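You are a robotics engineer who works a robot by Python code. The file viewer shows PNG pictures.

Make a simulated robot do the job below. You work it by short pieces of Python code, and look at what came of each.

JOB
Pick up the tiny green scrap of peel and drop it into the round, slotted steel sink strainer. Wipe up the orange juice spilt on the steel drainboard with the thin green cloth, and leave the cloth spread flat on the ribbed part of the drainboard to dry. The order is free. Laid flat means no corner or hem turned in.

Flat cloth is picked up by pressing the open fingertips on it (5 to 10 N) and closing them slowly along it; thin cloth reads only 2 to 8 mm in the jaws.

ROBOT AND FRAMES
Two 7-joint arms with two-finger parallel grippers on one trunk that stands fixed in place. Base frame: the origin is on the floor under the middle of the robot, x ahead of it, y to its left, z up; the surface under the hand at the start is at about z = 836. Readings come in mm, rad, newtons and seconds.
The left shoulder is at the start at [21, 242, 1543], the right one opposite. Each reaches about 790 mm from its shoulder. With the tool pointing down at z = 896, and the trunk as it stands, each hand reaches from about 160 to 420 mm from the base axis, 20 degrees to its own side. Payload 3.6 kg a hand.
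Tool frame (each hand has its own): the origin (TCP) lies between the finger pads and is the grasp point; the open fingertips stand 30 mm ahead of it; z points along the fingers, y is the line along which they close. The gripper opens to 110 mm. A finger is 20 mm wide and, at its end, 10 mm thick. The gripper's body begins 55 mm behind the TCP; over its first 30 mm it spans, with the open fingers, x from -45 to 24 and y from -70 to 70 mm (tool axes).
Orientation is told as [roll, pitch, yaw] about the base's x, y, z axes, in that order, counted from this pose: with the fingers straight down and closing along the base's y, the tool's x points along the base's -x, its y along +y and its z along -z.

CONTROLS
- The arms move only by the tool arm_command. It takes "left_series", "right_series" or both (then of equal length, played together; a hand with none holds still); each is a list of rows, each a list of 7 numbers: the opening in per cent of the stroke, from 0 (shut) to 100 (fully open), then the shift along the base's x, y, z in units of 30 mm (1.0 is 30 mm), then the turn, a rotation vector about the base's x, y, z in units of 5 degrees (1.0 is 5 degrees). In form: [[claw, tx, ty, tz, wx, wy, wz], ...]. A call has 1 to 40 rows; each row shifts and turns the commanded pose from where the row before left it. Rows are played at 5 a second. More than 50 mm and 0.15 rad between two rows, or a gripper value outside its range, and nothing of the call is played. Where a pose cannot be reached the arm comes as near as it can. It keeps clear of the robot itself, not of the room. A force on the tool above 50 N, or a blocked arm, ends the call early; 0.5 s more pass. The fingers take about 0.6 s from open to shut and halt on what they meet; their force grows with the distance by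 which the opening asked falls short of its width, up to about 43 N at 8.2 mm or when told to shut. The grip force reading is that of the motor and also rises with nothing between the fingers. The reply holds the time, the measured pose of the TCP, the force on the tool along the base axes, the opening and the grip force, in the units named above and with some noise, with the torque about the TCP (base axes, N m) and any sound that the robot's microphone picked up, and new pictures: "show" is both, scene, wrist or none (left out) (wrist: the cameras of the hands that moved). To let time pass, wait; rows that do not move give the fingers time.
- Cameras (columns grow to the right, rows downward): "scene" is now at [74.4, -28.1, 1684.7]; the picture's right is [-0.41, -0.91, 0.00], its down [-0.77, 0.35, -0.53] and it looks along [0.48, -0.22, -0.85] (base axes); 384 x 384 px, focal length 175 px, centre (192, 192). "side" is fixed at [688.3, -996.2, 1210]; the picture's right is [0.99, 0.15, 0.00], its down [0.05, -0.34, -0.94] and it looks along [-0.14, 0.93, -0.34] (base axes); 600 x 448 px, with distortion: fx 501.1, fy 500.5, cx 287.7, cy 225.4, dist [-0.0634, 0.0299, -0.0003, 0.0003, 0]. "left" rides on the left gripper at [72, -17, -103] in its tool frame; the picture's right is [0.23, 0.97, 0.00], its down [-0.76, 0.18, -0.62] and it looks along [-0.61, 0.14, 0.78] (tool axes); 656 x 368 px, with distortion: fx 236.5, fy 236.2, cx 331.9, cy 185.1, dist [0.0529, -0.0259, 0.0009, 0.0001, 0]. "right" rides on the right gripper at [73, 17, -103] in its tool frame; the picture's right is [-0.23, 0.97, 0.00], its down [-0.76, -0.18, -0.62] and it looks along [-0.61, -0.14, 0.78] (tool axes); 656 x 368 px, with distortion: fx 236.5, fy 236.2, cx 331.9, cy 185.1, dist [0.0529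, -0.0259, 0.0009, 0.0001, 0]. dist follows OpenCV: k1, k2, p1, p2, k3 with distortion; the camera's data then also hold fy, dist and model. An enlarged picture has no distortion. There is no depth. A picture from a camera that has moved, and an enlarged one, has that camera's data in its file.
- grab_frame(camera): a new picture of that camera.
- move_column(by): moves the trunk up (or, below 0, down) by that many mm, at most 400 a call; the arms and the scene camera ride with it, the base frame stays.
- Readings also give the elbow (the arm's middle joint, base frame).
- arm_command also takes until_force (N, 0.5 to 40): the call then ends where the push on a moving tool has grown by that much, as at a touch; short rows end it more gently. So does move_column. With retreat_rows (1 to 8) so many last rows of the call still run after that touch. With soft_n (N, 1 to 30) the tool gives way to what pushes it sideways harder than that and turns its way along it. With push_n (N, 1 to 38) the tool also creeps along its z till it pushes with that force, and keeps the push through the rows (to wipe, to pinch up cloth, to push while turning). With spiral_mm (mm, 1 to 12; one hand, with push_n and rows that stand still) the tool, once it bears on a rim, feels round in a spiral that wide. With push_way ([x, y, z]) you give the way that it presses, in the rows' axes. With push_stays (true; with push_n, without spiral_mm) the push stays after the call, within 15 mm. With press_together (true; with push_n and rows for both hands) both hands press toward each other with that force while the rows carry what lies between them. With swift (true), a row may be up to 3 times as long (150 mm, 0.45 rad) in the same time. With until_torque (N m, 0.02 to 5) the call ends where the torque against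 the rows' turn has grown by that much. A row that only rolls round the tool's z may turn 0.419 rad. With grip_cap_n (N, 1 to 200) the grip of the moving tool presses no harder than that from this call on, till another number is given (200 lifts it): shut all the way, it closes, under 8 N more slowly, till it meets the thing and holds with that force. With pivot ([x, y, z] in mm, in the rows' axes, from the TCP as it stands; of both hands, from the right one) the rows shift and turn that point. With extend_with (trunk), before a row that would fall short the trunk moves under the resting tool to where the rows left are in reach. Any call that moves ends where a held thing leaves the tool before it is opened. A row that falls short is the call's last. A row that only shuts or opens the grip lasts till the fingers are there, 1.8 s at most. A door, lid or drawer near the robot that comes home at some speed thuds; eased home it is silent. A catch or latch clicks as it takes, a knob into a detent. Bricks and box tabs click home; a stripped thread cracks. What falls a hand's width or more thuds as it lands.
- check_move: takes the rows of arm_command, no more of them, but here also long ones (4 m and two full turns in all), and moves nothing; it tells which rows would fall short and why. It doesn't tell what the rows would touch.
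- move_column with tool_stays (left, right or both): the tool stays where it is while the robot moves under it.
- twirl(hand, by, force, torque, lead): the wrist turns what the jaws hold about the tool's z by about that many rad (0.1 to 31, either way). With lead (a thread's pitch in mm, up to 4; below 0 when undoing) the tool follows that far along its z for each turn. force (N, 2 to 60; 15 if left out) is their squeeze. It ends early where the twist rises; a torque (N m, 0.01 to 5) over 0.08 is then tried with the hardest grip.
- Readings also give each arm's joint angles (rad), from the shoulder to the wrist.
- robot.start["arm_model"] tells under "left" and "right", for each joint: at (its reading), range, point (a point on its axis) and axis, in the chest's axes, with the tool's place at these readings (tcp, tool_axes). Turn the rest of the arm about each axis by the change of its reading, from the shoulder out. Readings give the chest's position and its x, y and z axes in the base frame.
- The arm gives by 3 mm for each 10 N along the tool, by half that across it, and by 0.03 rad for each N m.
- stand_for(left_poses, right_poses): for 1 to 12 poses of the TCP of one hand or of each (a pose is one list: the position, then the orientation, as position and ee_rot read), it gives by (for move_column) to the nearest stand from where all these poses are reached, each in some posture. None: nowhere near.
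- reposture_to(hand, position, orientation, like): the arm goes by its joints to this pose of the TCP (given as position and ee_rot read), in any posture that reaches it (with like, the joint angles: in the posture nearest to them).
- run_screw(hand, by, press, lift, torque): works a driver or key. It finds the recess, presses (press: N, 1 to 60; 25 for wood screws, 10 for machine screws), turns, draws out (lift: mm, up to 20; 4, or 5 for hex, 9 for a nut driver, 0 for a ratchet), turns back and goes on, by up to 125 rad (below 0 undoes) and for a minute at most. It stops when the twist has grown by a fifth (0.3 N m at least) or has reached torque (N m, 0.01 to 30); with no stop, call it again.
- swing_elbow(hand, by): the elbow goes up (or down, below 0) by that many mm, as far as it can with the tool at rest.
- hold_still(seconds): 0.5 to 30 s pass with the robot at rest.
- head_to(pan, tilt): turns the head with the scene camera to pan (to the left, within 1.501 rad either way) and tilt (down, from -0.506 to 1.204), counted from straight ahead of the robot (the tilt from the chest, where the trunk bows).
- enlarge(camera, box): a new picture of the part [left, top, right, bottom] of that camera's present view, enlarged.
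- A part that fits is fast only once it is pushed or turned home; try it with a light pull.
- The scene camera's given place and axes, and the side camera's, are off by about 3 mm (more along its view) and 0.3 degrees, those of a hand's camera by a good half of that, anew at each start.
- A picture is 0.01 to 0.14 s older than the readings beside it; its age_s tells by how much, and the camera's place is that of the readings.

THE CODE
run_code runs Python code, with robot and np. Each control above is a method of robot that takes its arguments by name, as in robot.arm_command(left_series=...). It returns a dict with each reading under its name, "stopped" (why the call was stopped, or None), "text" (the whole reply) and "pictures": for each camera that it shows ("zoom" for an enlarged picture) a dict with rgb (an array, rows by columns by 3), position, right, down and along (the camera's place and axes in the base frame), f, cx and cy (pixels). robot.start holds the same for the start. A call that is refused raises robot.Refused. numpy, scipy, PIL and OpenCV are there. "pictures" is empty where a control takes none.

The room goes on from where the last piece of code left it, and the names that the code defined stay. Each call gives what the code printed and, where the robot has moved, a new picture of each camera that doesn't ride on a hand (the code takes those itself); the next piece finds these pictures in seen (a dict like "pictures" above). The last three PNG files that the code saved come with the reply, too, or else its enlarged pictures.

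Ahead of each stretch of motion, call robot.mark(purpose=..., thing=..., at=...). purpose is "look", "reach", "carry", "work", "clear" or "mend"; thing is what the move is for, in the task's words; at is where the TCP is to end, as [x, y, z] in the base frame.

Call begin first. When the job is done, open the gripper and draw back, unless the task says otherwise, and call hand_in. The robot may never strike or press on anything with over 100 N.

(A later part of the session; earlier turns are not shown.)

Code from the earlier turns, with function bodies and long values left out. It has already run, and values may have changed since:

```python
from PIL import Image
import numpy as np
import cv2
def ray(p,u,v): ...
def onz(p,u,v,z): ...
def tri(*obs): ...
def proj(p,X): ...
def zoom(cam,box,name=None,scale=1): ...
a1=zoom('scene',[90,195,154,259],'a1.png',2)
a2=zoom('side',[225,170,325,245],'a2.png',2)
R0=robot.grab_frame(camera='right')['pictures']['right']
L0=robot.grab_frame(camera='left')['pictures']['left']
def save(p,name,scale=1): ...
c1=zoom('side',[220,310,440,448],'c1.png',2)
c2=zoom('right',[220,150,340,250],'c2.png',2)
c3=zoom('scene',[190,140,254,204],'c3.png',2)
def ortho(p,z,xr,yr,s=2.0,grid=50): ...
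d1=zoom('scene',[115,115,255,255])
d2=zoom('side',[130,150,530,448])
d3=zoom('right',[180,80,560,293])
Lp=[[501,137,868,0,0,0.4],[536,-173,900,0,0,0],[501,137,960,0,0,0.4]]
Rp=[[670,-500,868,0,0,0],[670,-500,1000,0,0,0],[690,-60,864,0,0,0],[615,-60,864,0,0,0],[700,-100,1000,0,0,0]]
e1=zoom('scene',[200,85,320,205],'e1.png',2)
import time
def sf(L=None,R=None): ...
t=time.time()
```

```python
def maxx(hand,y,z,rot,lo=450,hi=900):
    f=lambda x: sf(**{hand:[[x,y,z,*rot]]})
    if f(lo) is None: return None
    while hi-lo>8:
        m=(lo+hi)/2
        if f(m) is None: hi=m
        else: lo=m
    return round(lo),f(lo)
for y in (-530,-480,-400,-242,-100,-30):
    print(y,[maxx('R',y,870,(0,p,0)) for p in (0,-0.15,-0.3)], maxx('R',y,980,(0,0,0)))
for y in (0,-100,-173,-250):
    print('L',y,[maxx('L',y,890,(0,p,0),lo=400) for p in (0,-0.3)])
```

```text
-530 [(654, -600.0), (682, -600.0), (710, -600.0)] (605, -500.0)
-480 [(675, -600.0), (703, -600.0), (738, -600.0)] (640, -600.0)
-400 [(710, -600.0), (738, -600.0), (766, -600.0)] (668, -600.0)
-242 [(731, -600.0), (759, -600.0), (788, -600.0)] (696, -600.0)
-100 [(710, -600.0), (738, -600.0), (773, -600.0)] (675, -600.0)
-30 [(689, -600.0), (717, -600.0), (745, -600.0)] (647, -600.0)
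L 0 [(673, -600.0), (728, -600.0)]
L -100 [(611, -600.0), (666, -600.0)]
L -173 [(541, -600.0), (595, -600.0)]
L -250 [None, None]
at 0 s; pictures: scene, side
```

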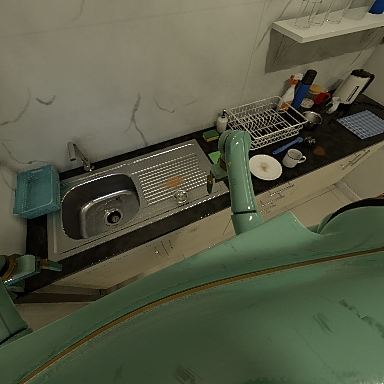

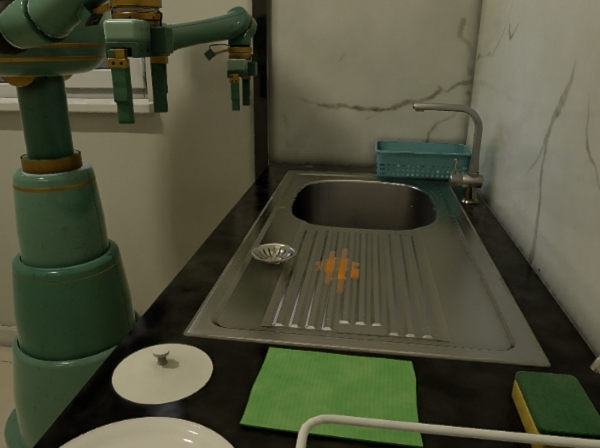

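```python
print('counter edge',onz(R0,600/2,153/2,838).round(),onz(R0,1000/2,48/2,838).round(),onz(a1,400/2,672/2,838).round())
print('left wall corner',onz(L0,905/2,270/2,838).round())
for rot in [(0,0,0),(-0.2,-0.2,0),(-0.3,-0.3,0),(0,-0.4,-0.6),(0,-0.25,-0.6)]:
    print(rot,sf(L=[[501,137,868,0,0,0.2],[530,-165,900,*rot]]))
print('R',sf(R=[[501,137,868,0,0,0.3],[530,-165,900,0,0,0]]))
r=robot.check_move(left_series=[[30,161/30,-261/30,-130/30,0,0,2]]); print(r)
f1=zoom('left',[111,117,171,151],'f1.png',2)
f2=zoom('right',[588,60,648,94],'f2.png',2)
```

```text
counter edge [ 383. -353.  838.] [383. -61. 838.] [388. 186. 838.]
left wall corner [393. 599. 838.]
(0, 0, 0) -600.0
(-0.2, -0.2, 0) -600.0
(-0.3, -0.3, 0) -600.0
(0, -0.4, -0.6) -600.0
(0, -0.25, -0.6) -600.0
R -600.0
{'stopped': None, 'text': 'left hand would fall short: row 1 (row 1: the arm is stretched; short by 54.0 mm and 0.017 rad; the last pose is in reach with the trunk moved by -150.0 mm; with extend_with the robot looks for a place from which the rows are in reach)', 'left hand would fall short': 'row 1 (row 1: the arm is stretched; short by 54.0 mm and 0.017 rad; the last pose is in reach with the trunk moved by -150.0 mm; with extend_with the robot looks for a place from which the rows are in reach)', 'pictures': {}}
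at 0 s; pictures: scene, side, f1.png, f2.png
```

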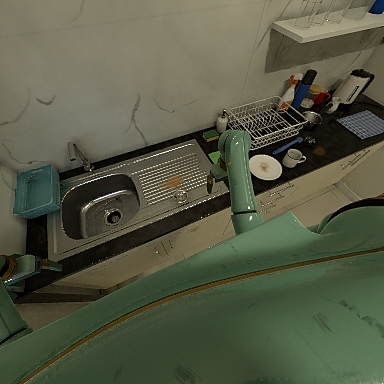

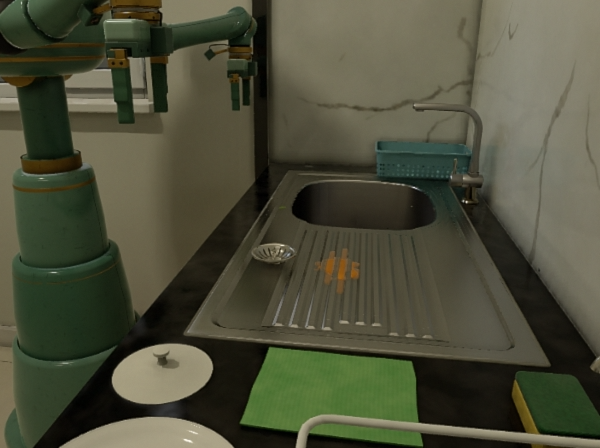

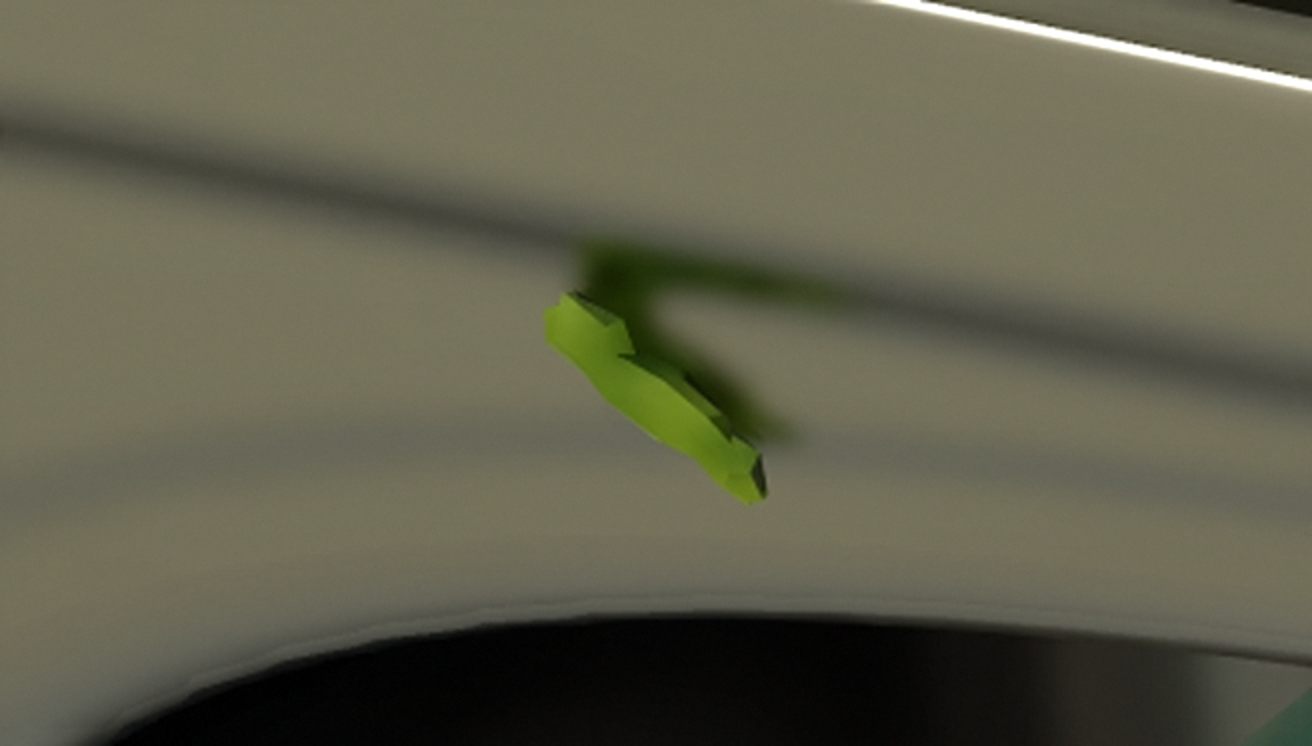

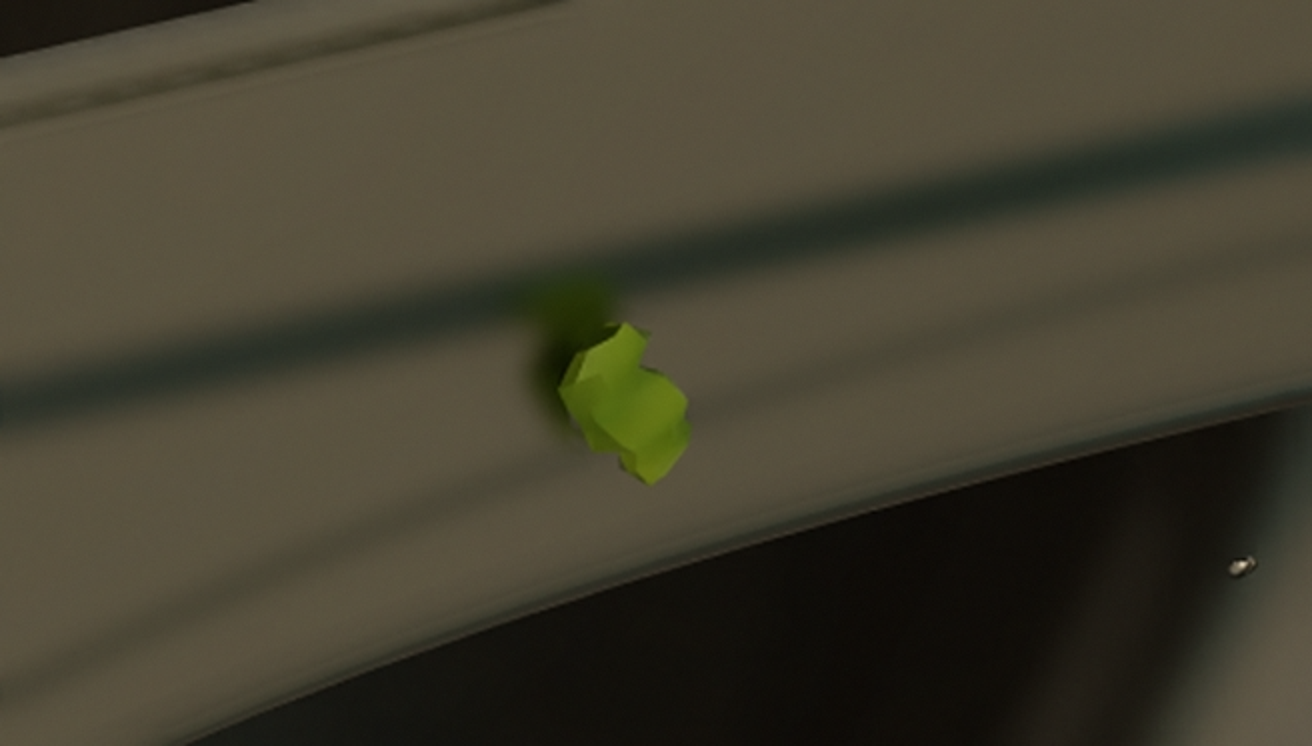

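```python
from scipy.spatial.transform import Rotation as Rot
print('end near',tri((f1,570/2,294/2),(f2,561/2,390/2)),'end far',tri((f1,752/2,502/2),(f2,688/2,440/2)),'mid',tri((f1,655/2,400/2),(f2,628/2,405/2),(a2,687/2,448/2)))
S=dict(robot.start)
def upd(r):
    for k,v in r.items():
        if k not in('pictures',): S[k]=v
    return r
def st(h,r=None):
    if r is not None: print('stopped:',r['stopped'])
    print(h,'t',S['clock'],'pos',S[h+'_position'],'rot',S[h+'_ee_rot'],'F',S[h+'_ft_force'],'T',S[h+'_torque'],'gap',S[h+'_finger_gap'],'grip',S[h+'_grasp_force'],'elbow',S[h+'_elbow'],'q',S[h+'_joint angles'])
def RR(e): return Rot.from_euler('xyz',e)
def path(h,pts,rot=None,op=None,op0=None,n=None,step=30,ease=True,p0=None,r0=None,smooth=True):
    """rows along a smooth path through pts; op in mm"""
    p0=np.array(S[h+'_position'] if p0 is None else p0,float); R0_=RR(S[h+'_ee_rot'] if r0 is None else r0)
    P=np.vstack([p0,np.array(pts,float).reshape(-1,3)])
    if smooth and len(P)>2:
        for _ in range(3):
            Q=[P[0]]
            for i in range(len(P)-1):
                if i>0: Q.append(.75*P[i]+.25*P[i+1])
                if i<len(P)-2: Q.append(.25*P[i]+.75*P[i+1])
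            Q.append(P[-1]);P=np.array(Q)
    L=np.r_[0,np.cumsum(np.linalg.norm(np.diff(P,axis=0),axis=1))]
    rv=(RR(rot)*R0_.inv()).as_rotvec() if rot is not None else np.zeros(3)
    if n is None: n=int(max(2,np.ceil(L[-1]/step*(1.35 if ease else 1)),np.ceil(np.linalg.norm(rv)/0.09)))
    t=np.linspace(0,1,n+1); s=(0.35*t+0.65*(3*t*t-2*t**3)) if ease else t
    X=np.stack([np.interp(s*L[-1],L,P[:,k]) for k in range(3)],1)
    if op0 is None: op0=op
    rows=[]
    for i in range(n):
        o=op0+(op-op0)*min(1,t[i+1]*1.5)
        rows.append([float(np.clip(o/1.1,0,100)),*map(float,(X[i+1]-X[i])/30),*map(float,np.degrees(rv*(s[i+1]-s[i]))/5)])
    return rows
def run(h,rows,**kw):
    r=upd(robot.arm_command(**{h+'_series':rows},**kw)); st(h,r); return r
def chk(h,rows): 
    t=robot.check_move(**{h+'_series':rows})['text']; print('check:',t); return t
robot.mark(purpose='reach',thing='green scrap of peel',at=[499,138,945])
r=upd(robot.move_column(by=-200,tool_stays='left')); print(r['text'])
rows=path('left',[[499,138,945]],rot=[0,0,0.25],op=36,op0=110,step=42)
chk('left',rows)
```

```text
end near (array([495.9, 131. , 837.9]), [2.1, 2.1]) end far (array([504.7, 142.2, 840.6]), [1.0, 1.0]) mid (array([500.1, 136.5, 839.5]), [0.4, 0.1, 0.4])
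clock: 2.2
left_position: [339.5, 398.1, 1071.4]
left_ee_rot: [0.001, 0.002, 0.001]
left_ft_force: [0.0, -0.6, 0.2]
left_torque: [-0.02, -0.01, 0.0]
left_finger_gap: 110.3
left_grasp_force: 0.0
left_joint angles: [0.295, -0.098, 0.625, 1.902, 1.03, -2.869, 0.583]
left_elbow: [129.5, 228.6, 1149.3]
left hand out of reach, approached as far as the arm can: row 1
right_position: [369.0, -298.9, 1039.7]
right_ee_rot: [0.0, 0.001, -0.001]
right_ft_force: [0.3, -0.6, 1.1]
right_torque: [0.02, 0.01, -0.01]
right_finger_gap: 110.1
right_grasp_force: 0.1
right_joint angles: [0.182, -0.093, 0.26, 1.847, 1.915, 2.623, 1.756]
right_elbow: [103.9, -220.4, 1141.5]
trunk travel left (down, up): [-557.0, 206.0]
chest position: [6.3, 0.8, 1443.1]
chest axes: [[0.9999, 0.0, -0.0137], [0.0, 1.0, -0.0002], [0.0137, 0.0002, 0.9999]]
head pan, tilt: [-0.422, 1.014]
check: every row is in reach
at 2 s; pictures: scene, side
```

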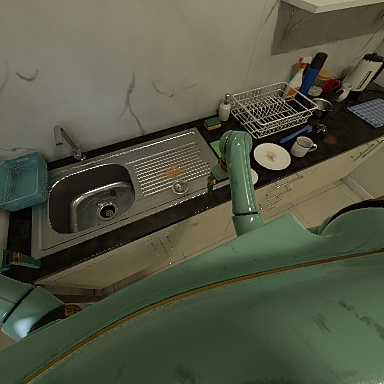

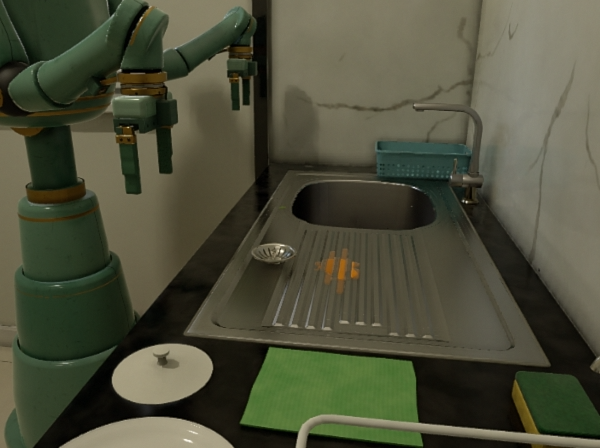

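```python
from scipy.optimize import least_squares
AM=robot.start['arm_model']
T0=np.diag([-1.,1,-1])
def fk(h,q,chest=None):
    m=AM[h]; R=np.eye(3); t=np.zeros(3); pts=[];axs=[]
    for i in range(7):
        p=R@np.array(m['point'][i])+t; a=R@np.array(m['axis'][i]); a/=np.linalg.norm(a); pts.append(p);axs.append(a)
        Ri=Rot.from_rotvec(a*(q[i]-m['at'][i])).as_matrix()
        R=Ri@R; t=Ri@(t-p)+p
    tcp=R@np.array(m['tcp'])+t; Rt=R@np.array(m['tool_axes']).T
    cp,cR=chest if chest is not None else (np.array(S['chest position']),np.array(S['chest axes']).T)
    return cp+cR@tcp, cR@Rt, np.array(pts)@cR.T+cp, np.array(axs)@cR.T
def jac(h,q,chest=None):
    p,Rt,pts,axs=fk(h,q,chest); return np.vstack([np.cross(axs,p-pts).T/1000,axs.T]),p,Rt,pts
def chest_at(d):
    th=np.interp(-d,[0,100,300,400,500,600,656],[0.003,0.0137,0.07,0.12,0.19,0.285,0.34])
    return np.array([460*np.sin(th),1,1542.8+d]),Rot.from_euler('y',th).as_matrix()
def track(h,q,p,rot,chest,it=5):
    q=np.array(q,float);Rd=RR(rot).as_matrix()@T0
    for _ in range(it):
        J,pp,Rt,pts=jac(h,q,chest)
        e=np.r_[(np.array(p)-pp)/1000,Rot.from_matrix(Rd@Rt.T).as_rotvec()]
        q+=J.T@np.linalg.solve(J@J.T+1e-5*np.eye(6),e)
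    return q,pts[3],np.linalg.norm(e[:3])*1000
for h in('left','right'):
    o=fk(h,S[h+'_joint angles']); print(o[0].round(1),o[2][3].round(1))
q=robot.start['left_joint angles']
for d in np.linspace(0,-100,11): q,el,e=track('left',q,[339.8,398,1071],[0,0,0],chest_at(d))
print('minnorm',q.round(2),el.round())
rng=np.random.default_rng(0)
def margin(h,q):
    r=np.array(AM[h]['range']); return np.minimum(q-r[:,0],r[:,1]-q).min()
def ik(h,p,rot,chest,q0,w=1e-3):
    r=np.array(AM[h]['range']);Rd=RR(rot).as_matrix()@T0;q0=np.clip(q0,r[:,0]+1e-3,r[:,1]-1e-3)
    def f(q):
        pp,Rt,_,_=fk(h,q,chest); return np.r_[(pp-np.array(p))/300,Rot.from_matrix(Rt@Rd.T).as_rotvec(),w*(q-q0)]
    def j(q):
        J=jac(h,q,chest)[0].copy(); J[:3]*=1000/300; return np.vstack([J,w*np.eye(7)])
    s=least_squares(f,q0,jac=j,bounds=(r[:,0],r[:,1]),max_nfev=60)
    return s.x,np.linalg.norm(s.fun[:6])
def sols(h,p,rot,chest,n=25):
    r=np.array(AM[h]['range']);out=[]
    for i in range(n):
        q,e=ik(h,p,rot,chest,rng.uniform(r[:,0],r[:,1])*0.7+0.3*r.mean(1))
        if e<2e-3: out.append((margin(h,q),q,fk(h,q,chest)[2][3]))
    out.sort(key=lambda x:-x[0]); return out
for h,p,rot in [('left',[499,138,870],[0,0,.25]),('left',[530,-165,900],[-.2,-.2,0]),('right',[630,-490,872],[0,0,0]),('right',[660,-80,866],[0,0,0])]:
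    print(h,p)
    for m,q,el in sols(h,p,rot,chest_at(-600))[:8]: print('  ',round(m,2),q.round(2),el.round())
```

```text
[ 341.3  399.1 1070.9] [ 135.4  228.8 1149.7]
[ 370.2 -297.1 1039.9] [ 106.  -219.5 1140.9]
minnorm [ 0.28 -0.08  0.6   1.91  1.1  -2.92  0.66] [ 130.  234. 1147.]
left [499, 138, 870]
   0.57 [ 2.    0.63 -1.34  1.95 -2.17  2.29 -2.37] [413. 403. 983.]
   0.57 [ 2.38  0.63 -1.8   1.95 -1.72  1.82 -2.21] [ 385.  404. 1066.]
   0.57 [ 2.27  0.65 -1.67  1.95 -1.84  1.95 -2.23] [ 394.  407. 1042.]
   0.48 [ 2.49  0.6  -1.94  1.95 -1.6   1.7  -2.2 ] [ 374.  397. 1091.]
   0.3 [ 2.4   0.63 -1.82  1.95  2.57 -1.8   2.06] [ 383.  403. 1070.]
   0.29 [ 2.26  0.65 -1.65  1.95  2.57 -1.96  2.18] [ 394.  407. 1040.]
   0.24 [ 2.65  0.54 -2.13  1.95  2.62 -1.52  1.82] [ 356.  381. 1127.]
   0.21 [ 2.72  0.49 -2.23  1.95  2.65 -1.44  1.74] [ 347.  370. 1144.]
left [530, -165, 900]
   0.2 [ 2.23 -0.2  -1.54  1.22  2.29 -1.72  1.95] [ 427.  153. 1048.]
   0.2 [ 2.33 -0.2  -1.67  1.22  2.38 -1.58  1.86] [ 416.  152. 1073.]
   0.2 [ 2.16 -0.2  -1.45  1.22  2.23 -1.81  2.  ] [ 433.  151. 1031.]
   0.2 [ 2.35 -0.2  -1.7   1.22  2.4  -1.56  1.84] [ 414.  151. 1077.]
   0.19 [ 2.1  -0.21 -1.37  1.22  2.19 -1.9   2.04] [ 437.  149. 1016.]
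   0.19 [ 2.41 -0.21 -1.78  1.22 -1.53  1.48 -2.21] [ 405.  148. 1090.]
   0.18 [ 2.45 -0.22 -1.83  1.22 -1.44  1.43 -2.22] [ 399.  146. 1099.]
   0.18 [ 2.04 -0.23 -1.3   1.22  2.15 -1.99  2.09] [ 439.  145. 1001.]
right [630, -490, 872]
   0.46 [ 2.03  0.93 -1.42  0.98  2.4  -2.39  0.95] [ 353. -474.  979.]
   0.44 [ 2.1   0.94 -1.55  0.98 -2.42  2.31  2.34] [ 351. -475.  988.]
   0.43 [ 2.14  0.94 -1.63  0.98  2.44 -2.27  0.87] [ 349. -474.  994.]
   0.42 [ 1.95  0.02  1.24  0.98 -0.54 -2.42 -0.07] [ 457. -275.  975.]
   0.41 [ 2.25  0.01  1.85  0.98 -1.44 -1.91 -0.32] [ 439. -273. 1049.]
   0.41 [1.98 0.01 1.31 0.98 0.73 2.35 1.26] [ 457. -272.  983.]
   0.38 [ 1.92  0.03  1.19  0.98 -0.43 -2.49 -0.02] [ 458. -277.  968.]
   0.3 [1.89 0.04 1.12 0.98 0.77 2.56 1.12] [ 458. -281.  960.]
right [660, -80, 866]
   0.47 [ 1.95  0.18 -1.29  1.04  2.4  -2.38  1.76] [ 458. -270.  974.]
   0.44 [ 2.01  0.2  -1.42  1.04  2.43 -2.26  1.68] [ 456. -273.  989.]
   0.39 [ 1.9   0.17 -1.21  1.04  2.38 -2.47  1.82] [ 459. -267.  963.]
   0.38 [ 2.09  0.2  -1.59  1.04  2.49 -2.12  1.58] [ 451. -275. 1010.]
   0.35 [ 2.12  0.2  -1.65  1.04  2.51 -2.07  1.55] [ 449. -275. 1017.]
   0.34 [ 2.14  0.2  -1.68  1.04  2.52 -2.05  1.53] [ 448. -274. 1021.]
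   0.3 [ 1.87  0.15 -1.13  1.04  2.38 -2.56  1.88] [ 460. -263.  954.]
   0.06 [ 2.29  0.16 -2.    1.04 -1.6   1.83 -2.94] [ 436. -264. 1058.]
at 2 s; pictures: none, as the robot has not moved
```

```python
def back(h,p,rot,qf,d0=-620,d1=-100):
    q,e=ik(h,p,rot,chest_at(d0),np.array(qf)); print(h,'final',q.round(2),round(e,4))
    for d in np.linspace(d0,d1,53):
        q,el,e=track(h,q,p,rot,chest_at(d))
        if abs(d)%100<1 or d==d0: print('  ',d,q.round(2),el.round(),round(margin(h,q),2),round(e,1))
    return q
qL=back('left',[499,138,940],[0,0,.25],[2.4,.6,-1.7,1.9,2.55,-2.0,2.2])
qR=back('right',[490,-420,965],[0,0,0],[2.5,1.1,-1.9,1.5,2.5,-2.2,1.0])
for h,q1 in(('left',qL),('right',qR)):
    q0=np.array(S[h+'_joint angles'])
    for s in np.linspace(0,1,9):
        p,Rt,pts,_=fk(h,q0+(q1-q0)*s); print(h,p.round(),Rt[:,2].round(2),pts[3].round())
```

```text
left final [ 2.52  0.6  -1.68  1.81  2.86 -2.09  2.18] 0.0
   -620.0 [ 2.52  0.6  -1.68  1.81  2.86 -2.09  2.18] [ 377.  396. 1079.] 0.0 0.0
   -600.0 [ 2.45  0.61 -1.69  1.83  2.79 -2.05  2.16] [ 376.  397. 1087.] 0.07 0.0
   -500.0 [ 2.1   0.6  -1.72  1.81  2.46 -1.89  2.04] [ 366.  395. 1127.] 0.4 0.0
   -400.0 [ 1.8   0.56 -1.75  1.71  2.17 -1.73  1.92] [ 353.  385. 1166.] 0.69 0.0
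   -300.0 [ 1.54  0.5  -1.78  1.53  1.95 -1.57  1.77] [ 338.  366. 1206.] 0.79 0.0
   -200.0 [ 1.31  0.39 -1.79  1.27  1.78 -1.39  1.59] [ 322.  336. 1246.] 0.78 0.0
   -100.0 [ 1.07  0.19 -1.77  0.79  1.71 -1.2   1.28] [ 295.  273. 1285.] 0.59 0.0
right final [ 2.97  1.15 -2.22  1.7   2.86 -2.37  1.35] 0.0693
   -620.0 [ 3.02  1.13 -2.27  1.67  2.98 -2.44  1.39] [ 237. -513. 1049.] -0.11 0.0
   -600.0 [ 2.94  1.15 -2.24  1.69  2.89 -2.38  1.35] [ 234. -516. 1060.] -0.03 0.0
   -500.0 [ 2.53  1.18 -2.19  1.71  2.53 -2.02  1.12] [ 220. -520. 1126.] 0.34 0.0
   -400.0 [ 2.19  1.13 -2.19  1.64  2.27 -1.67  0.93] [ 219. -512. 1200.] 0.37 0.0
   -300.0 [ 1.87  1.02 -2.2   1.49  2.13 -1.36  0.78] [ 234. -494. 1267.] 0.36 0.0
   -200.0 [ 1.57  0.88 -2.19  1.25  2.08 -1.12  0.62] [ 255. -466. 1317.] 0.38 0.0
   -100.0 [ 1.23  0.66 -2.09  0.81  2.18 -0.99  0.35] [ 266. -413. 1338.] 0.47 0.0
left [ 341.  399. 1071.] [ 0. -0. -1.] [ 135.  229. 1150.]
left [ 442.  300. 1097.] [ 0.15 -0.14 -0.98] [ 167.  232. 1163.]
left [ 492.  191. 1119.] [ 0.18 -0.27 -0.95] [ 195.  235. 1179.]
left [ 502.   95. 1122.] [ 0.12 -0.35 -0.93] [ 219.  237. 1196.]
left [ 487.   28. 1102.] [ 0.03 -0.36 -0.93] [ 239.  241. 1213.]
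left [ 4.670e+02 -1.000e+00  1.062e+03] [-0.06 -0.32 -0.95] [ 257.  245. 1231.]
left [ 457.    9. 1013.] [-0.1  -0.23 -0.97] [ 272.  252. 1249.]
left [467.  58. 967.] [-0.08 -0.13 -0.99] [ 284.  261. 1267.]
left [499. 138. 940.] [-0. -0. -1.] [ 295.  272. 1285.]
right [ 370. -297. 1040.] [ 0.  0. -1.] [ 106. -220. 1141.]
right [ 464. -310. 1085.] [ 0.24 -0.42 -0.88] [ 146. -240. 1154.]
right [ 559. -281. 1153.] [ 0.61 -0.58 -0.54] [ 181. -261. 1172.]
right [ 626. -207. 1208.] [ 0.91 -0.39 -0.16] [ 211. -283. 1194.]
right [ 651. -120. 1211.] [1.   0.03 0.03] [ 235. -306. 1219.]
right [ 639.  -72. 1149.] [ 0.89  0.44 -0.11] [ 253. -331. 1247.]
right [ 605. -109. 1052.] [ 0.65  0.59 -0.47] [ 264. -357. 1276.]
right [ 557. -236.  975.] [ 0.35  0.4  -0.85] [ 269. -385. 1307.]
right [ 490. -420.  965.] [-0. -0. -1.] [ 266. -413. 1339.]
at 2 s; pictures: none, as the robot has not moved
```

```python
def best(h,p,rot,d,q0):
    ch=chest_at(d) if np.isscalar(d) else d
    q,e=ik(h,p,rot,ch,np.array(q0,float))
    q,el,e=track(h,q,p,rot,ch,8)
    if e>1: return None
    out=[(margin(h,q),q.copy(),el)]
    for sg in(1,-1):
        qq=q.copy();prev=None
        for i in range(25):
            n=np.linalg.svd(jac(h,qq,ch)[0])[2][-1]
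            if prev is None: n*=sg*np.sign(n[2])
            elif n@prev<0: n=-n
            prev=n; qq,el,e=track(h,qq+0.07*n,p,rot,ch,2); out.append((margin(h,qq),qq.copy(),el))
    return max(out,key=lambda x:x[0])
for h,p,rot in [('left',[499,138,910],[0,0,.25]),('left',[530,-165,905],[-.1,-.1,-.3]),('right',[490,-400,925],[0,-.25,0]),('right',[640,-490,900],[0,0,0]),('right',[640,-490,1000],[0,-.2,0]),('right',[640,-300,900],[0,0,0]),('right',[640,-300,1000],[0,-.2,0]),('right',[640,-100,1000],[0,-.2,0]),('right',[600,-240,868],[0,0,0])]:
    for d in(-560,-600):
        o=[best(h,p,rot,d,q0) for q0 in ([2.2,.5,-1.6,1.2,2.5,-2,1.6],[2.2,.5,-1.6,1.2,-2,2,-2.2 if h=='left' else 2.6])]
        print(h,p,d,[(round(x[0],2),x[1].round(2).tolist(),round(x[2][2])) if x else None for x in o])
```

```text
left [499, 138, 910] -560 [(np.float64(0.3), [2.26, 0.62, -1.72, 1.88, 2.56, -1.91, 2.1], 1090), (np.float64(0.63), [2.05, 0.62, -1.46, 1.88, -2.07, 2.16, -2.36], 1044)]
left [499, 138, 910] -600 [(np.float64(0.17), [2.44, 0.62, -1.76, 1.88, 2.69, -1.93, 2.1], 1082), (np.float64(0.63), [2.2, 0.63, -1.46, 1.88, -1.99, 2.22, -2.37], 1031)]
left [530, -165, 905] -560 [(np.float64(0.11), [2.11, -0.29, -1.57, 0.99, 2.4, -1.83, 1.56], 1061), (np.float64(0.11), [2.1, -0.29, -1.56, 0.99, -1.92, 1.85, -2.74], 1059)]
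left [530, -165, 905] -600 [(np.float64(0.12), [2.25, -0.29, -1.57, 1.0, 2.52, -1.87, 1.59], 1051), (np.float64(0.12), [2.26, -0.29, -1.58, 1.0, -1.8, 1.86, -2.74], 1052)]
right [490, -400, 925] -560 [(np.float64(0.51), [2.44, 1.38, -1.82, 2.0, 2.35, -2.02, 1.29], 1022), (np.float64(0.23), [1.36, 1.27, -0.57, 2.0, -2.62, 2.51, 2.77], 953)]
right [490, -400, 925] -600 [(np.float64(0.34), [2.61, 1.37, -1.82, 1.99, 2.52, -2.18, 1.39], 993), (np.float64(0.26), [1.71, 1.31, -0.8, 1.99, -2.55, 2.58, 2.74], 943)]
right [640, -490, 900] -560 [(np.float64(0.54), [1.97, 0.82, -1.41, 0.78, 2.3, -2.32, 0.81], 1018), (np.float64(0.65), [2.11, 0.82, -1.76, 0.78, -2.2, 2.15, 2.35], 1040)]
right [640, -490, 900] -600 [(np.float64(0.41), [2.13, 0.85, -1.51, 0.84, 2.45, -2.42, 0.91], 1001), (np.float64(0.65), [2.3, 0.84, -1.9, 0.84, -2.14, 2.21, 2.33], 1027)]
right [640, -490, 1000] -560 [(np.float64(0.54), [2.16, 0.85, -1.41, 0.84, 2.32, -2.32, 0.84], 1060), (np.float64(0.63), [2.3, 0.85, -1.72, 0.84, -2.23, 2.17, 2.37], 1079)]
right [640, -490, 1000] -600 [(np.float64(0.41), [2.33, 0.84, -1.51, 0.81, 2.45, -2.42, 0.9], 1045), (np.float64(0.54), [2.43, 0.83, -1.74, 0.81, -2.3, 2.3, 2.27], 1058)]
right [640, -300, 900] -560 [(np.float64(0.43), [1.89, 0.69, -1.3, 1.23, 2.43, -2.4, 1.45], 1004), (np.float64(0.26), [1.86, 0.68, -1.26, 1.23, -2.6, 2.45, 2.74], 998)]
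right [640, -300, 900] -600 [(np.float64(0.29), [2.12, 0.72, -1.51, 1.27, 2.57, -2.35, 1.45], 1006), (np.float64(0.29), [2.01, 0.71, -1.32, 1.27, -2.56, 2.53, 2.71], 985)]
right [640, -300, 1000] -560 [(np.float64(0.43), [2.11, 0.71, -1.35, 1.27, 2.44, -2.37, 1.45], 1057), (np.float64(0.25), [2.05, 0.7, -1.25, 1.27, -2.6, 2.45, 2.75], 1047)]
right [640, -300, 1000] -600 [(np.float64(0.29), [2.32, 0.71, -1.51, 1.25, 2.57, -2.36, 1.44], 1054), (np.float64(0.3), [2.22, 0.7, -1.33, 1.25, -2.57, 2.53, 2.7], 1035)]
right [640, -100, 1000] -560 [(np.float64(0.46), [2.07, 0.27, -1.28, 1.16, 2.4, -2.4, 1.8], 1064), (np.float64(0.03), [1.99, 0.24, -1.12, 1.16, -2.83, 2.58, 2.97], 1045)]
right [640, -100, 1000] -600 [(np.float64(0.32), [2.23, 0.27, -1.33, 1.14, 2.55, -2.44, 1.84], 1056), (np.float64(0.06), [2.15, 0.24, -1.17, 1.14, -2.76, 2.64, 2.95], 1037)]
right [600, -240, 868] -560 [(np.float64(0.47), [1.9, 0.72, -1.44, 1.52, 2.4, -2.2, 1.58], 1002), (np.float64(0.08), [1.68, 0.66, -1.09, 1.52, -2.74, 2.55, 2.92], 954)]
right [600, -240, 868] -600 [(np.float64(0.34), [2.15, 0.74, -1.62, 1.56, 2.52, -2.13, 1.57], 1009), (np.float64(0.12), [1.82, 0.69, -1.12, 1.56, -2.72, 2.66, 2.89], 940)]
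at 2 s; pictures: none, as the robot has not moved
```

```python
robot.mark(purpose='reach',thing='green scrap of peel',at=[490,138,935])
rows=path('left',[[490,138,935]],rot=[0,0,0.25],op=36,op0=110,step=42)
if 'every row' in chk('left',rows):
    r=run('left',rows,show='wrist'); print(S['chest position'],S['trunk travel left (down, up)'])
    L1=r['pictures']['left']; save(L1,'L1.png',2)
```

```text
check: every row is in reach
stopped: None
left t 4.9 pos [491.1, 140.9, 934.4] rot [0.002, -0.004, 0.252] F [-0.1, -0.6, 0.2] T [0.0, 0.0, 0.05] gap 36.0 grip 0.0 elbow [215.4, 185.5, 1201.4] q [0.583, -0.169, -0.061, 0.824, 0.398, -1.686, 0.925]
[6.7, 0.5, 1442.9] [-557.0, 206.0]
at 5 s; pictures: scene, side, L1.png
```

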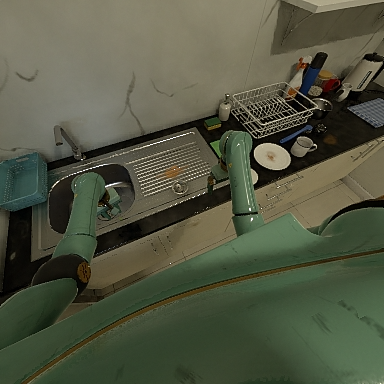

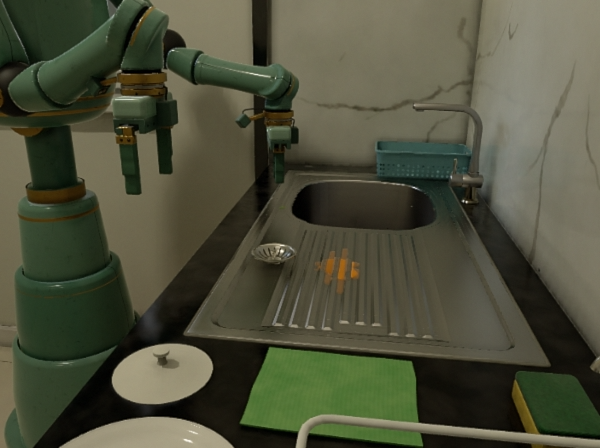

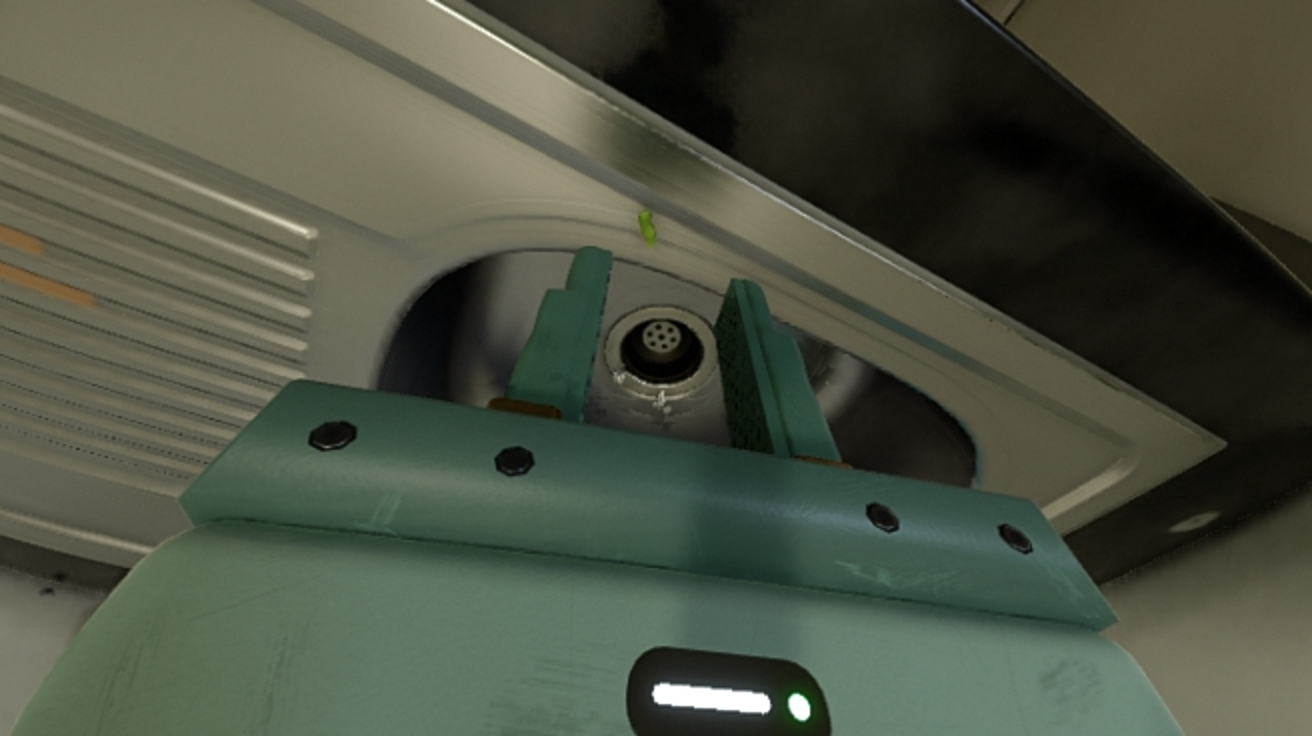

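```python
g1=zoom('left',[264,80,384,148],'g1.png',2)
ch=(np.array(S['chest position']),np.array(S['chest axes']).T)
q=np.array(S['left_joint angles']);n=np.linalg.svd(jac('left',q,ch)[0])[2][-1]; n*=-np.sign(n[2])
print([ (fk('left',q+a*n,ch)[2][3]).round(1) for a in(-.2,0,.2)])
qL=back('left',[491,141,930],[0,0,.25],[2.35,.6,-1.8,1.9,2.6,-1.85,2.05],d0=-570)
qR=back('right',[500,-410,935],[0,-.2,0],[2.44, 1.38, -1.82, 2.0, 2.35, -2.02, 1.29],d0=-570)
for h,q1 in(('left',qL),('right',qR)):
    q0=np.array(S[h+'_joint angles']);print(q1.round(2))
    for s in np.linspace(0,1,7):
        p,Rt,pts,_=fk(h,q0+(q1-q0)*s); print(h,p.round(),Rt[:,2].round(2),pts[3].round())
```

```text
[array([ 214.3,  174.8, 1201.3]), array([ 216.5,  187.9, 1199.8]), array([ 218.1,  201.1, 1198.4])]
left final [ 2.41  0.62 -1.79  1.89  2.66 -1.89  2.06] 0.0
   -570.0 [ 2.41  0.62 -1.79  1.89  2.66 -1.89  2.06] [ 365.  401. 1112.] 0.2 0.0
   -100.0 [ 1.1   0.19 -1.89  0.8   1.78 -1.12  1.28] [ 297.  274. 1289.] 0.59 0.0
right final [ 2.48  1.33 -1.83  1.89  2.47 -2.13  1.3 ] 0.0
   -570.0 [ 2.48  1.33 -1.83  1.89  2.47 -2.13  1.3 ] [ 221. -537. 1024.] 0.4 0.0
   -100.0 [ 1.12  0.7  -1.97  0.88  1.86 -0.71  0.42] [ 249. -421. 1317.] 0.6 0.0
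[ 1.1   0.19 -1.89  0.8   1.78 -1.12  1.28]
left [492. 140. 934.] [ 0.  0. -1.] [ 217.  188. 1200.]
left [528.  94. 969.] [ 0.12 -0.06 -0.99] [ 236.  198. 1214.]
left [539.  57. 987.] [ 0.17 -0.12 -0.98] [ 253.  208. 1229.]
left [532.  39. 987.] [ 0.16 -0.14 -0.98] [ 267.  221. 1243.]
left [517.  47. 972.] [ 0.12 -0.13 -0.99] [ 279.  236. 1258.]
left [503.  81. 950.] [ 0.06 -0.08 -1.  ] [ 289.  253. 1273.]
left [491. 141. 930.] [-0.  0. -1.] [ 298.  273. 1289.]
[ 1.12  0.7  -1.97  0.88  1.86 -0.71  0.42]
right [ 370. -297. 1040.] [-0.  0. -1.] [ 106. -219. 1141.]
right [ 484. -320. 1102.] [ 0.31 -0.54 -0.78] [ 153. -250. 1156.]
right [ 591. -270. 1190.] [ 0.76 -0.6  -0.26] [ 192. -281. 1180.]
right [ 643. -164. 1216.] [ 0.99 -0.12  0.09] [ 222. -313. 1209.]
right [ 633. -104. 1133.] [ 0.91  0.41 -0.09] [ 243. -348. 1243.]
right [ 584. -188.  998.] [ 0.61  0.48 -0.63] [ 252. -384. 1279.]
right [ 500. -410.  935.] [ 0.2  -0.   -0.98] [ 250. -421. 1317.]
at 5 s; pictures: g1.png
```

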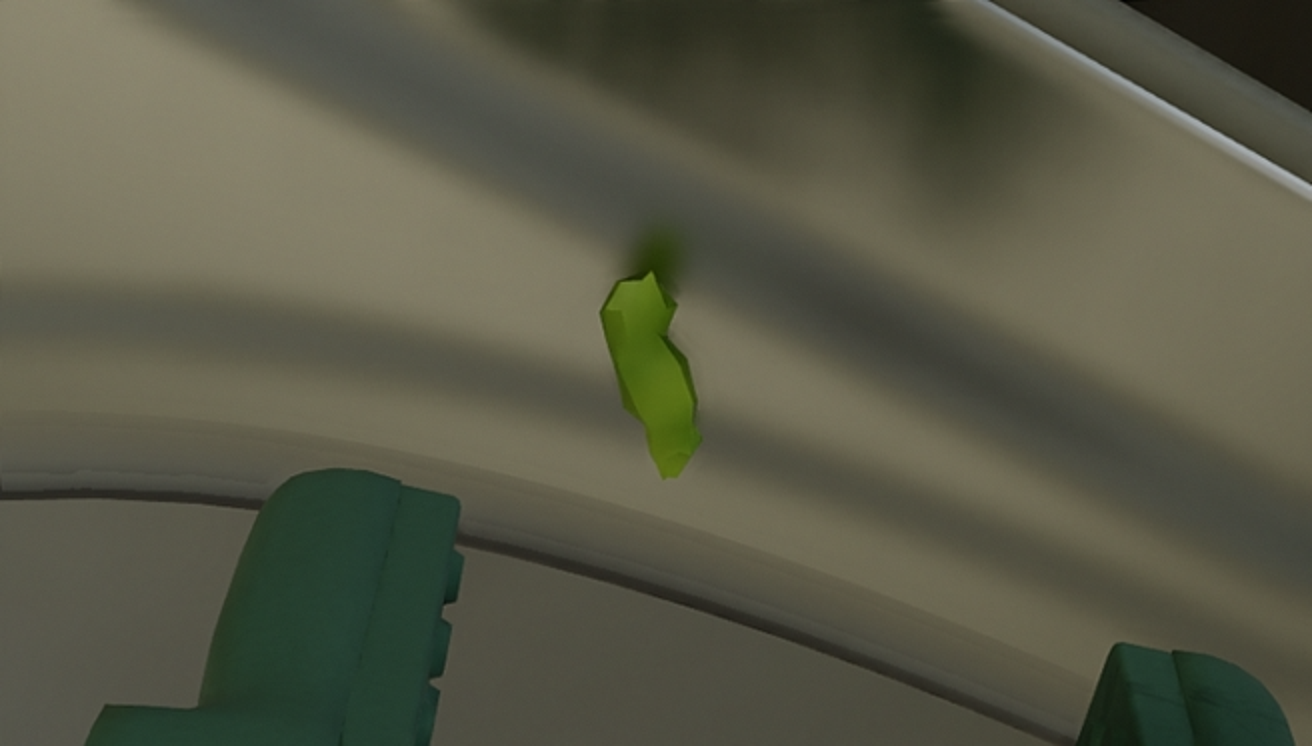

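```python
r=upd(robot.swing_elbow(hand='left',by=88)); st('left',r); print(r['text'])
```

```text
stopped: None
left t 7.3 pos [490.6, 140.7, 934.2] rot [0.001, -0.006, 0.252] F [0.4, 1.3, 0.1] T [-0.01, -0.04, 0.01] gap 36.0 grip 0.1 elbow [293.6, 276.5, 1286.4] q [1.082, 0.206, -1.822, 0.829, 1.717, -1.157, 1.307]
clock: 7.3
left_position: [490.6, 140.7, 934.2]
left_ee_rot: [0.001, -0.006, 0.252]
left_ft_force: [0.4, 1.3, 0.1]
left_torque: [-0.01, -0.04, 0.01]
left_finger_gap: 36.0
left_grasp_force: 0.1
left_joint angles: [1.082, 0.206, -1.822, 0.829, 1.717, -1.157, 1.307]
left_elbow: [293.6, 276.5, 1286.4]
right_position: [369.1, -299.0, 1039.2]
right_ee_rot: [0.0, 0.001, -0.001]
right_ft_force: [1.2, 0.5, -0.3]
right_torque: [0.0, 0.03, 0.03]
right_finger_gap: 110.1
right_grasp_force: 0.0
right_joint angles: [0.182, -0.094, 0.26, 1.847, 1.915, 2.621, 1.756]
right_elbow: [103.9, -220.4, 1141.5]
trunk travel left (down, up): [-557.0, 206.0]
chest position: [6.6, 0.5, 1443.0]
chest axes: [[0.9999, 0.0001, -0.0139], [-0.0001, 1.0, 0.0], [0.0139, 0.0, 0.9999]]
head pan, tilt: [-0.422, 1.014]
at 7 s; pictures: scene, side
```

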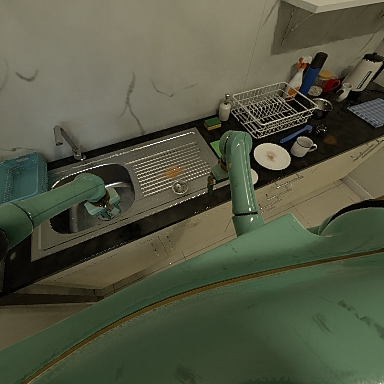

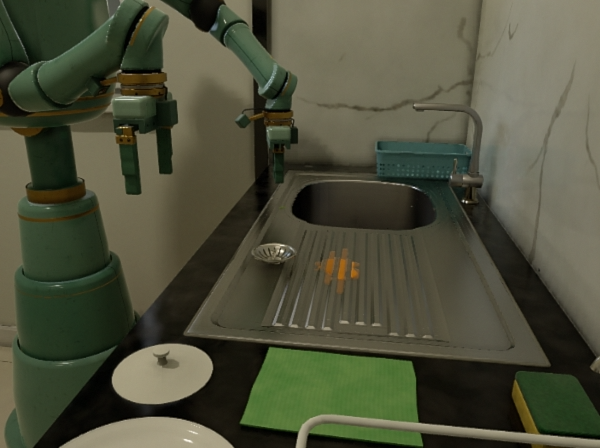

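```python
robot.mark(purpose='reach',thing='thin green cloth',at=[500,-410,940])
try:
    r=upd(robot.reposture_to(hand='right',position=[500,-410,940],orientation=[0,-0.2,0],like=[float(x) for x in qR])); st('right',r)
except robot.Refused as e: print('refused',e)
```

```text
stopped: None
right t 11.7 pos [499.6, -409.8, 939.0] rot [-0.001, -0.197, 0.0] F [-0.3, 0.7, 0.6] T [-0.01, -0.02, -0.05] gap 110.1 grip 0.2 elbow [245.2, -422.8, 1312.5] q [1.091, 0.714, -1.88, 0.894, 1.796, -0.759, 0.452]
at 12 s; pictures: scene, side
```

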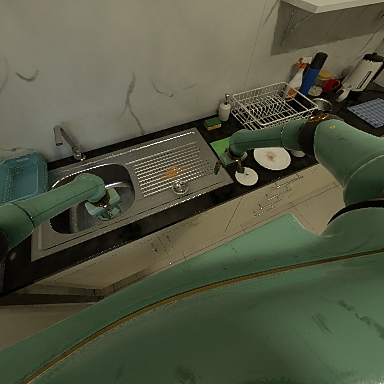

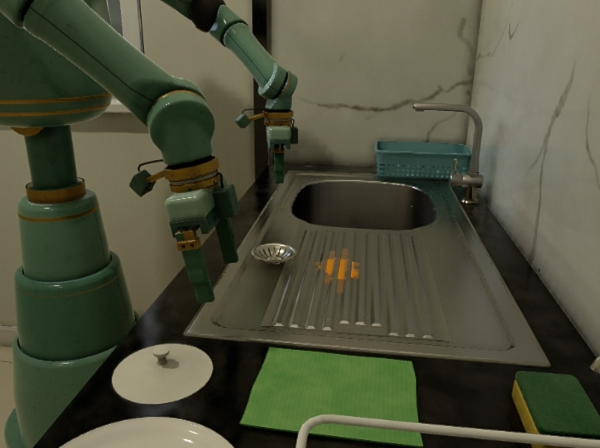

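```python
ref_top=zoom('scene',[125,115,245,235],'ref_top.png',2)
ref_juice=zoom('scene',[140,140,204,204])
robot.mark(purpose='reach',thing='green scrap of peel',at=[491,141,934])
r=upd(robot.move_column(by=-400,tool_stays='both')); print(r['text'])
```

```text
clock: 18.4
left_position: [491.4, 140.4, 934.1]
left_ee_rot: [0.002, -0.004, 0.25]
left_ft_force: [0.9, -0.1, -0.5]
left_torque: [-0.03, 0.0, 0.01]
left_finger_gap: 36.0
left_grasp_force: 0.0
left_joint angles: [2.238, 0.644, -1.724, 1.946, 2.443, -1.854, 2.112]
left_elbow: [380.5, 406.8, 1128.8]
right_position: [499.7, -409.9, 939.2]
right_ee_rot: [0.002, -0.201, -0.003]
right_ft_force: [0.2, -0.4, -0.6]
right_torque: [0.0, 0.0, -0.01]
right_finger_gap: 110.1
right_grasp_force: 0.1
right_joint angles: [2.267, 1.377, -1.719, 1.957, 2.246, -1.939, 1.208]
right_elbow: [212.6, -541.4, 1067.9]
trunk travel left (down, up): [-157.0, 606.0]
chest position: [109.1, 0.5, 1044.5]
chest axes: [[0.9529, 0.0, -0.3031], [0.0, 1.0, 0.0001], [0.3031, -0.0001, 0.9529]]
head pan, tilt: [-0.422, 1.014]
at 18 s; pictures: scene, side, ref_top.png
```

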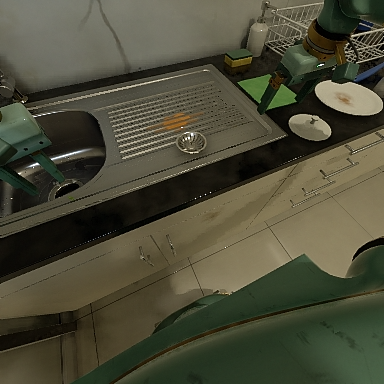

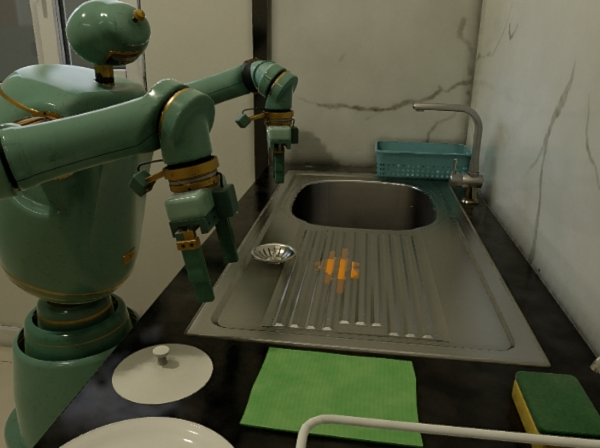

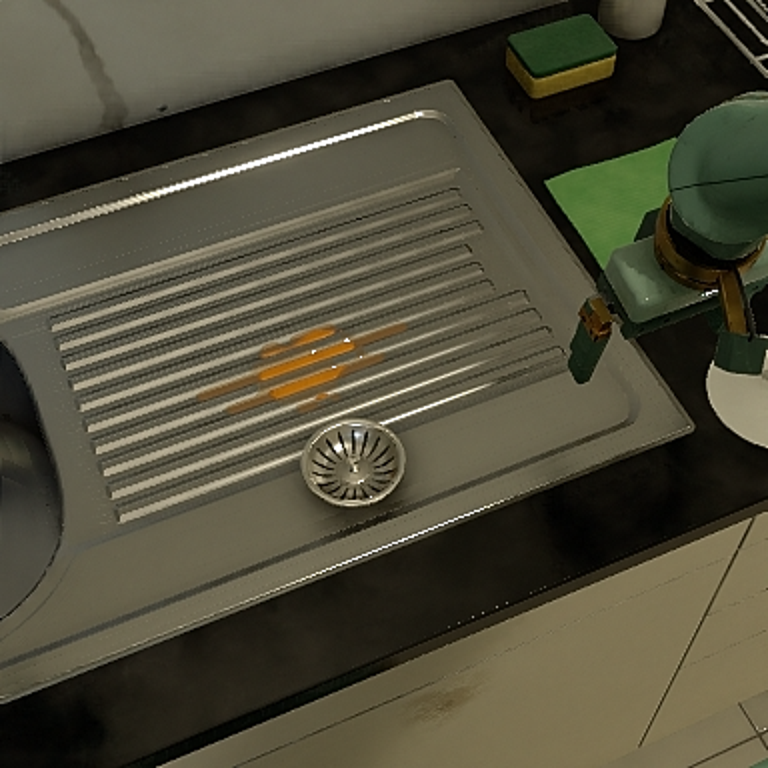

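```python
print('notch',tri((g1,660/2,335/2),(f1,622/2,355/2),(f2,638/2,368/2)))
print('neartip',tri((g1,651/2,271/2),(f1,568/2,293/2),(f2,627/2,323/2)))
print('fartip',tri((g1,668/2,478/2),(f1,752/2,503/2),(f2,651/2,486/2)))
h1=zoom('scene',[160,110,224,174],'h1.png',2)
h2=zoom('scene',[10,165,74,229],'h2.png',2)
g2=zoom('left',[234,60,414,161])
Image.fromarray(ortho(g2,839,(460,540),(90,190),10,10)).save('o0.png')
for rot in [(0,0,0),(-.1,-.1,0),(-.2,-.15,0),(-.25,-.25,0)]:
    rows=path('left',[[525,-160,905]],rot=rot,op=0,step=40); print(rot); chk('left',rows)
```

```text
notch (array([496.3, 134.9, 839.9]), [0.8, 0.4, 0.6])
neartip (array([492.2, 132.2, 839.8]), [0.9, 0.5, 0.7])
fartip (array([506.9, 140.7, 839.6]), [0.8, 0.4, 0.7])
(0, 0, 0)
check: every row is in reach
(-0.1, -0.1, 0)
check: every row is in reach
(-0.2, -0.15, 0)
check: every row is in reach
(-0.25, -0.25, 0)
check: every row is in reach
at 18 s; pictures: scene, side, h1.png, h2.png, o0.png
```

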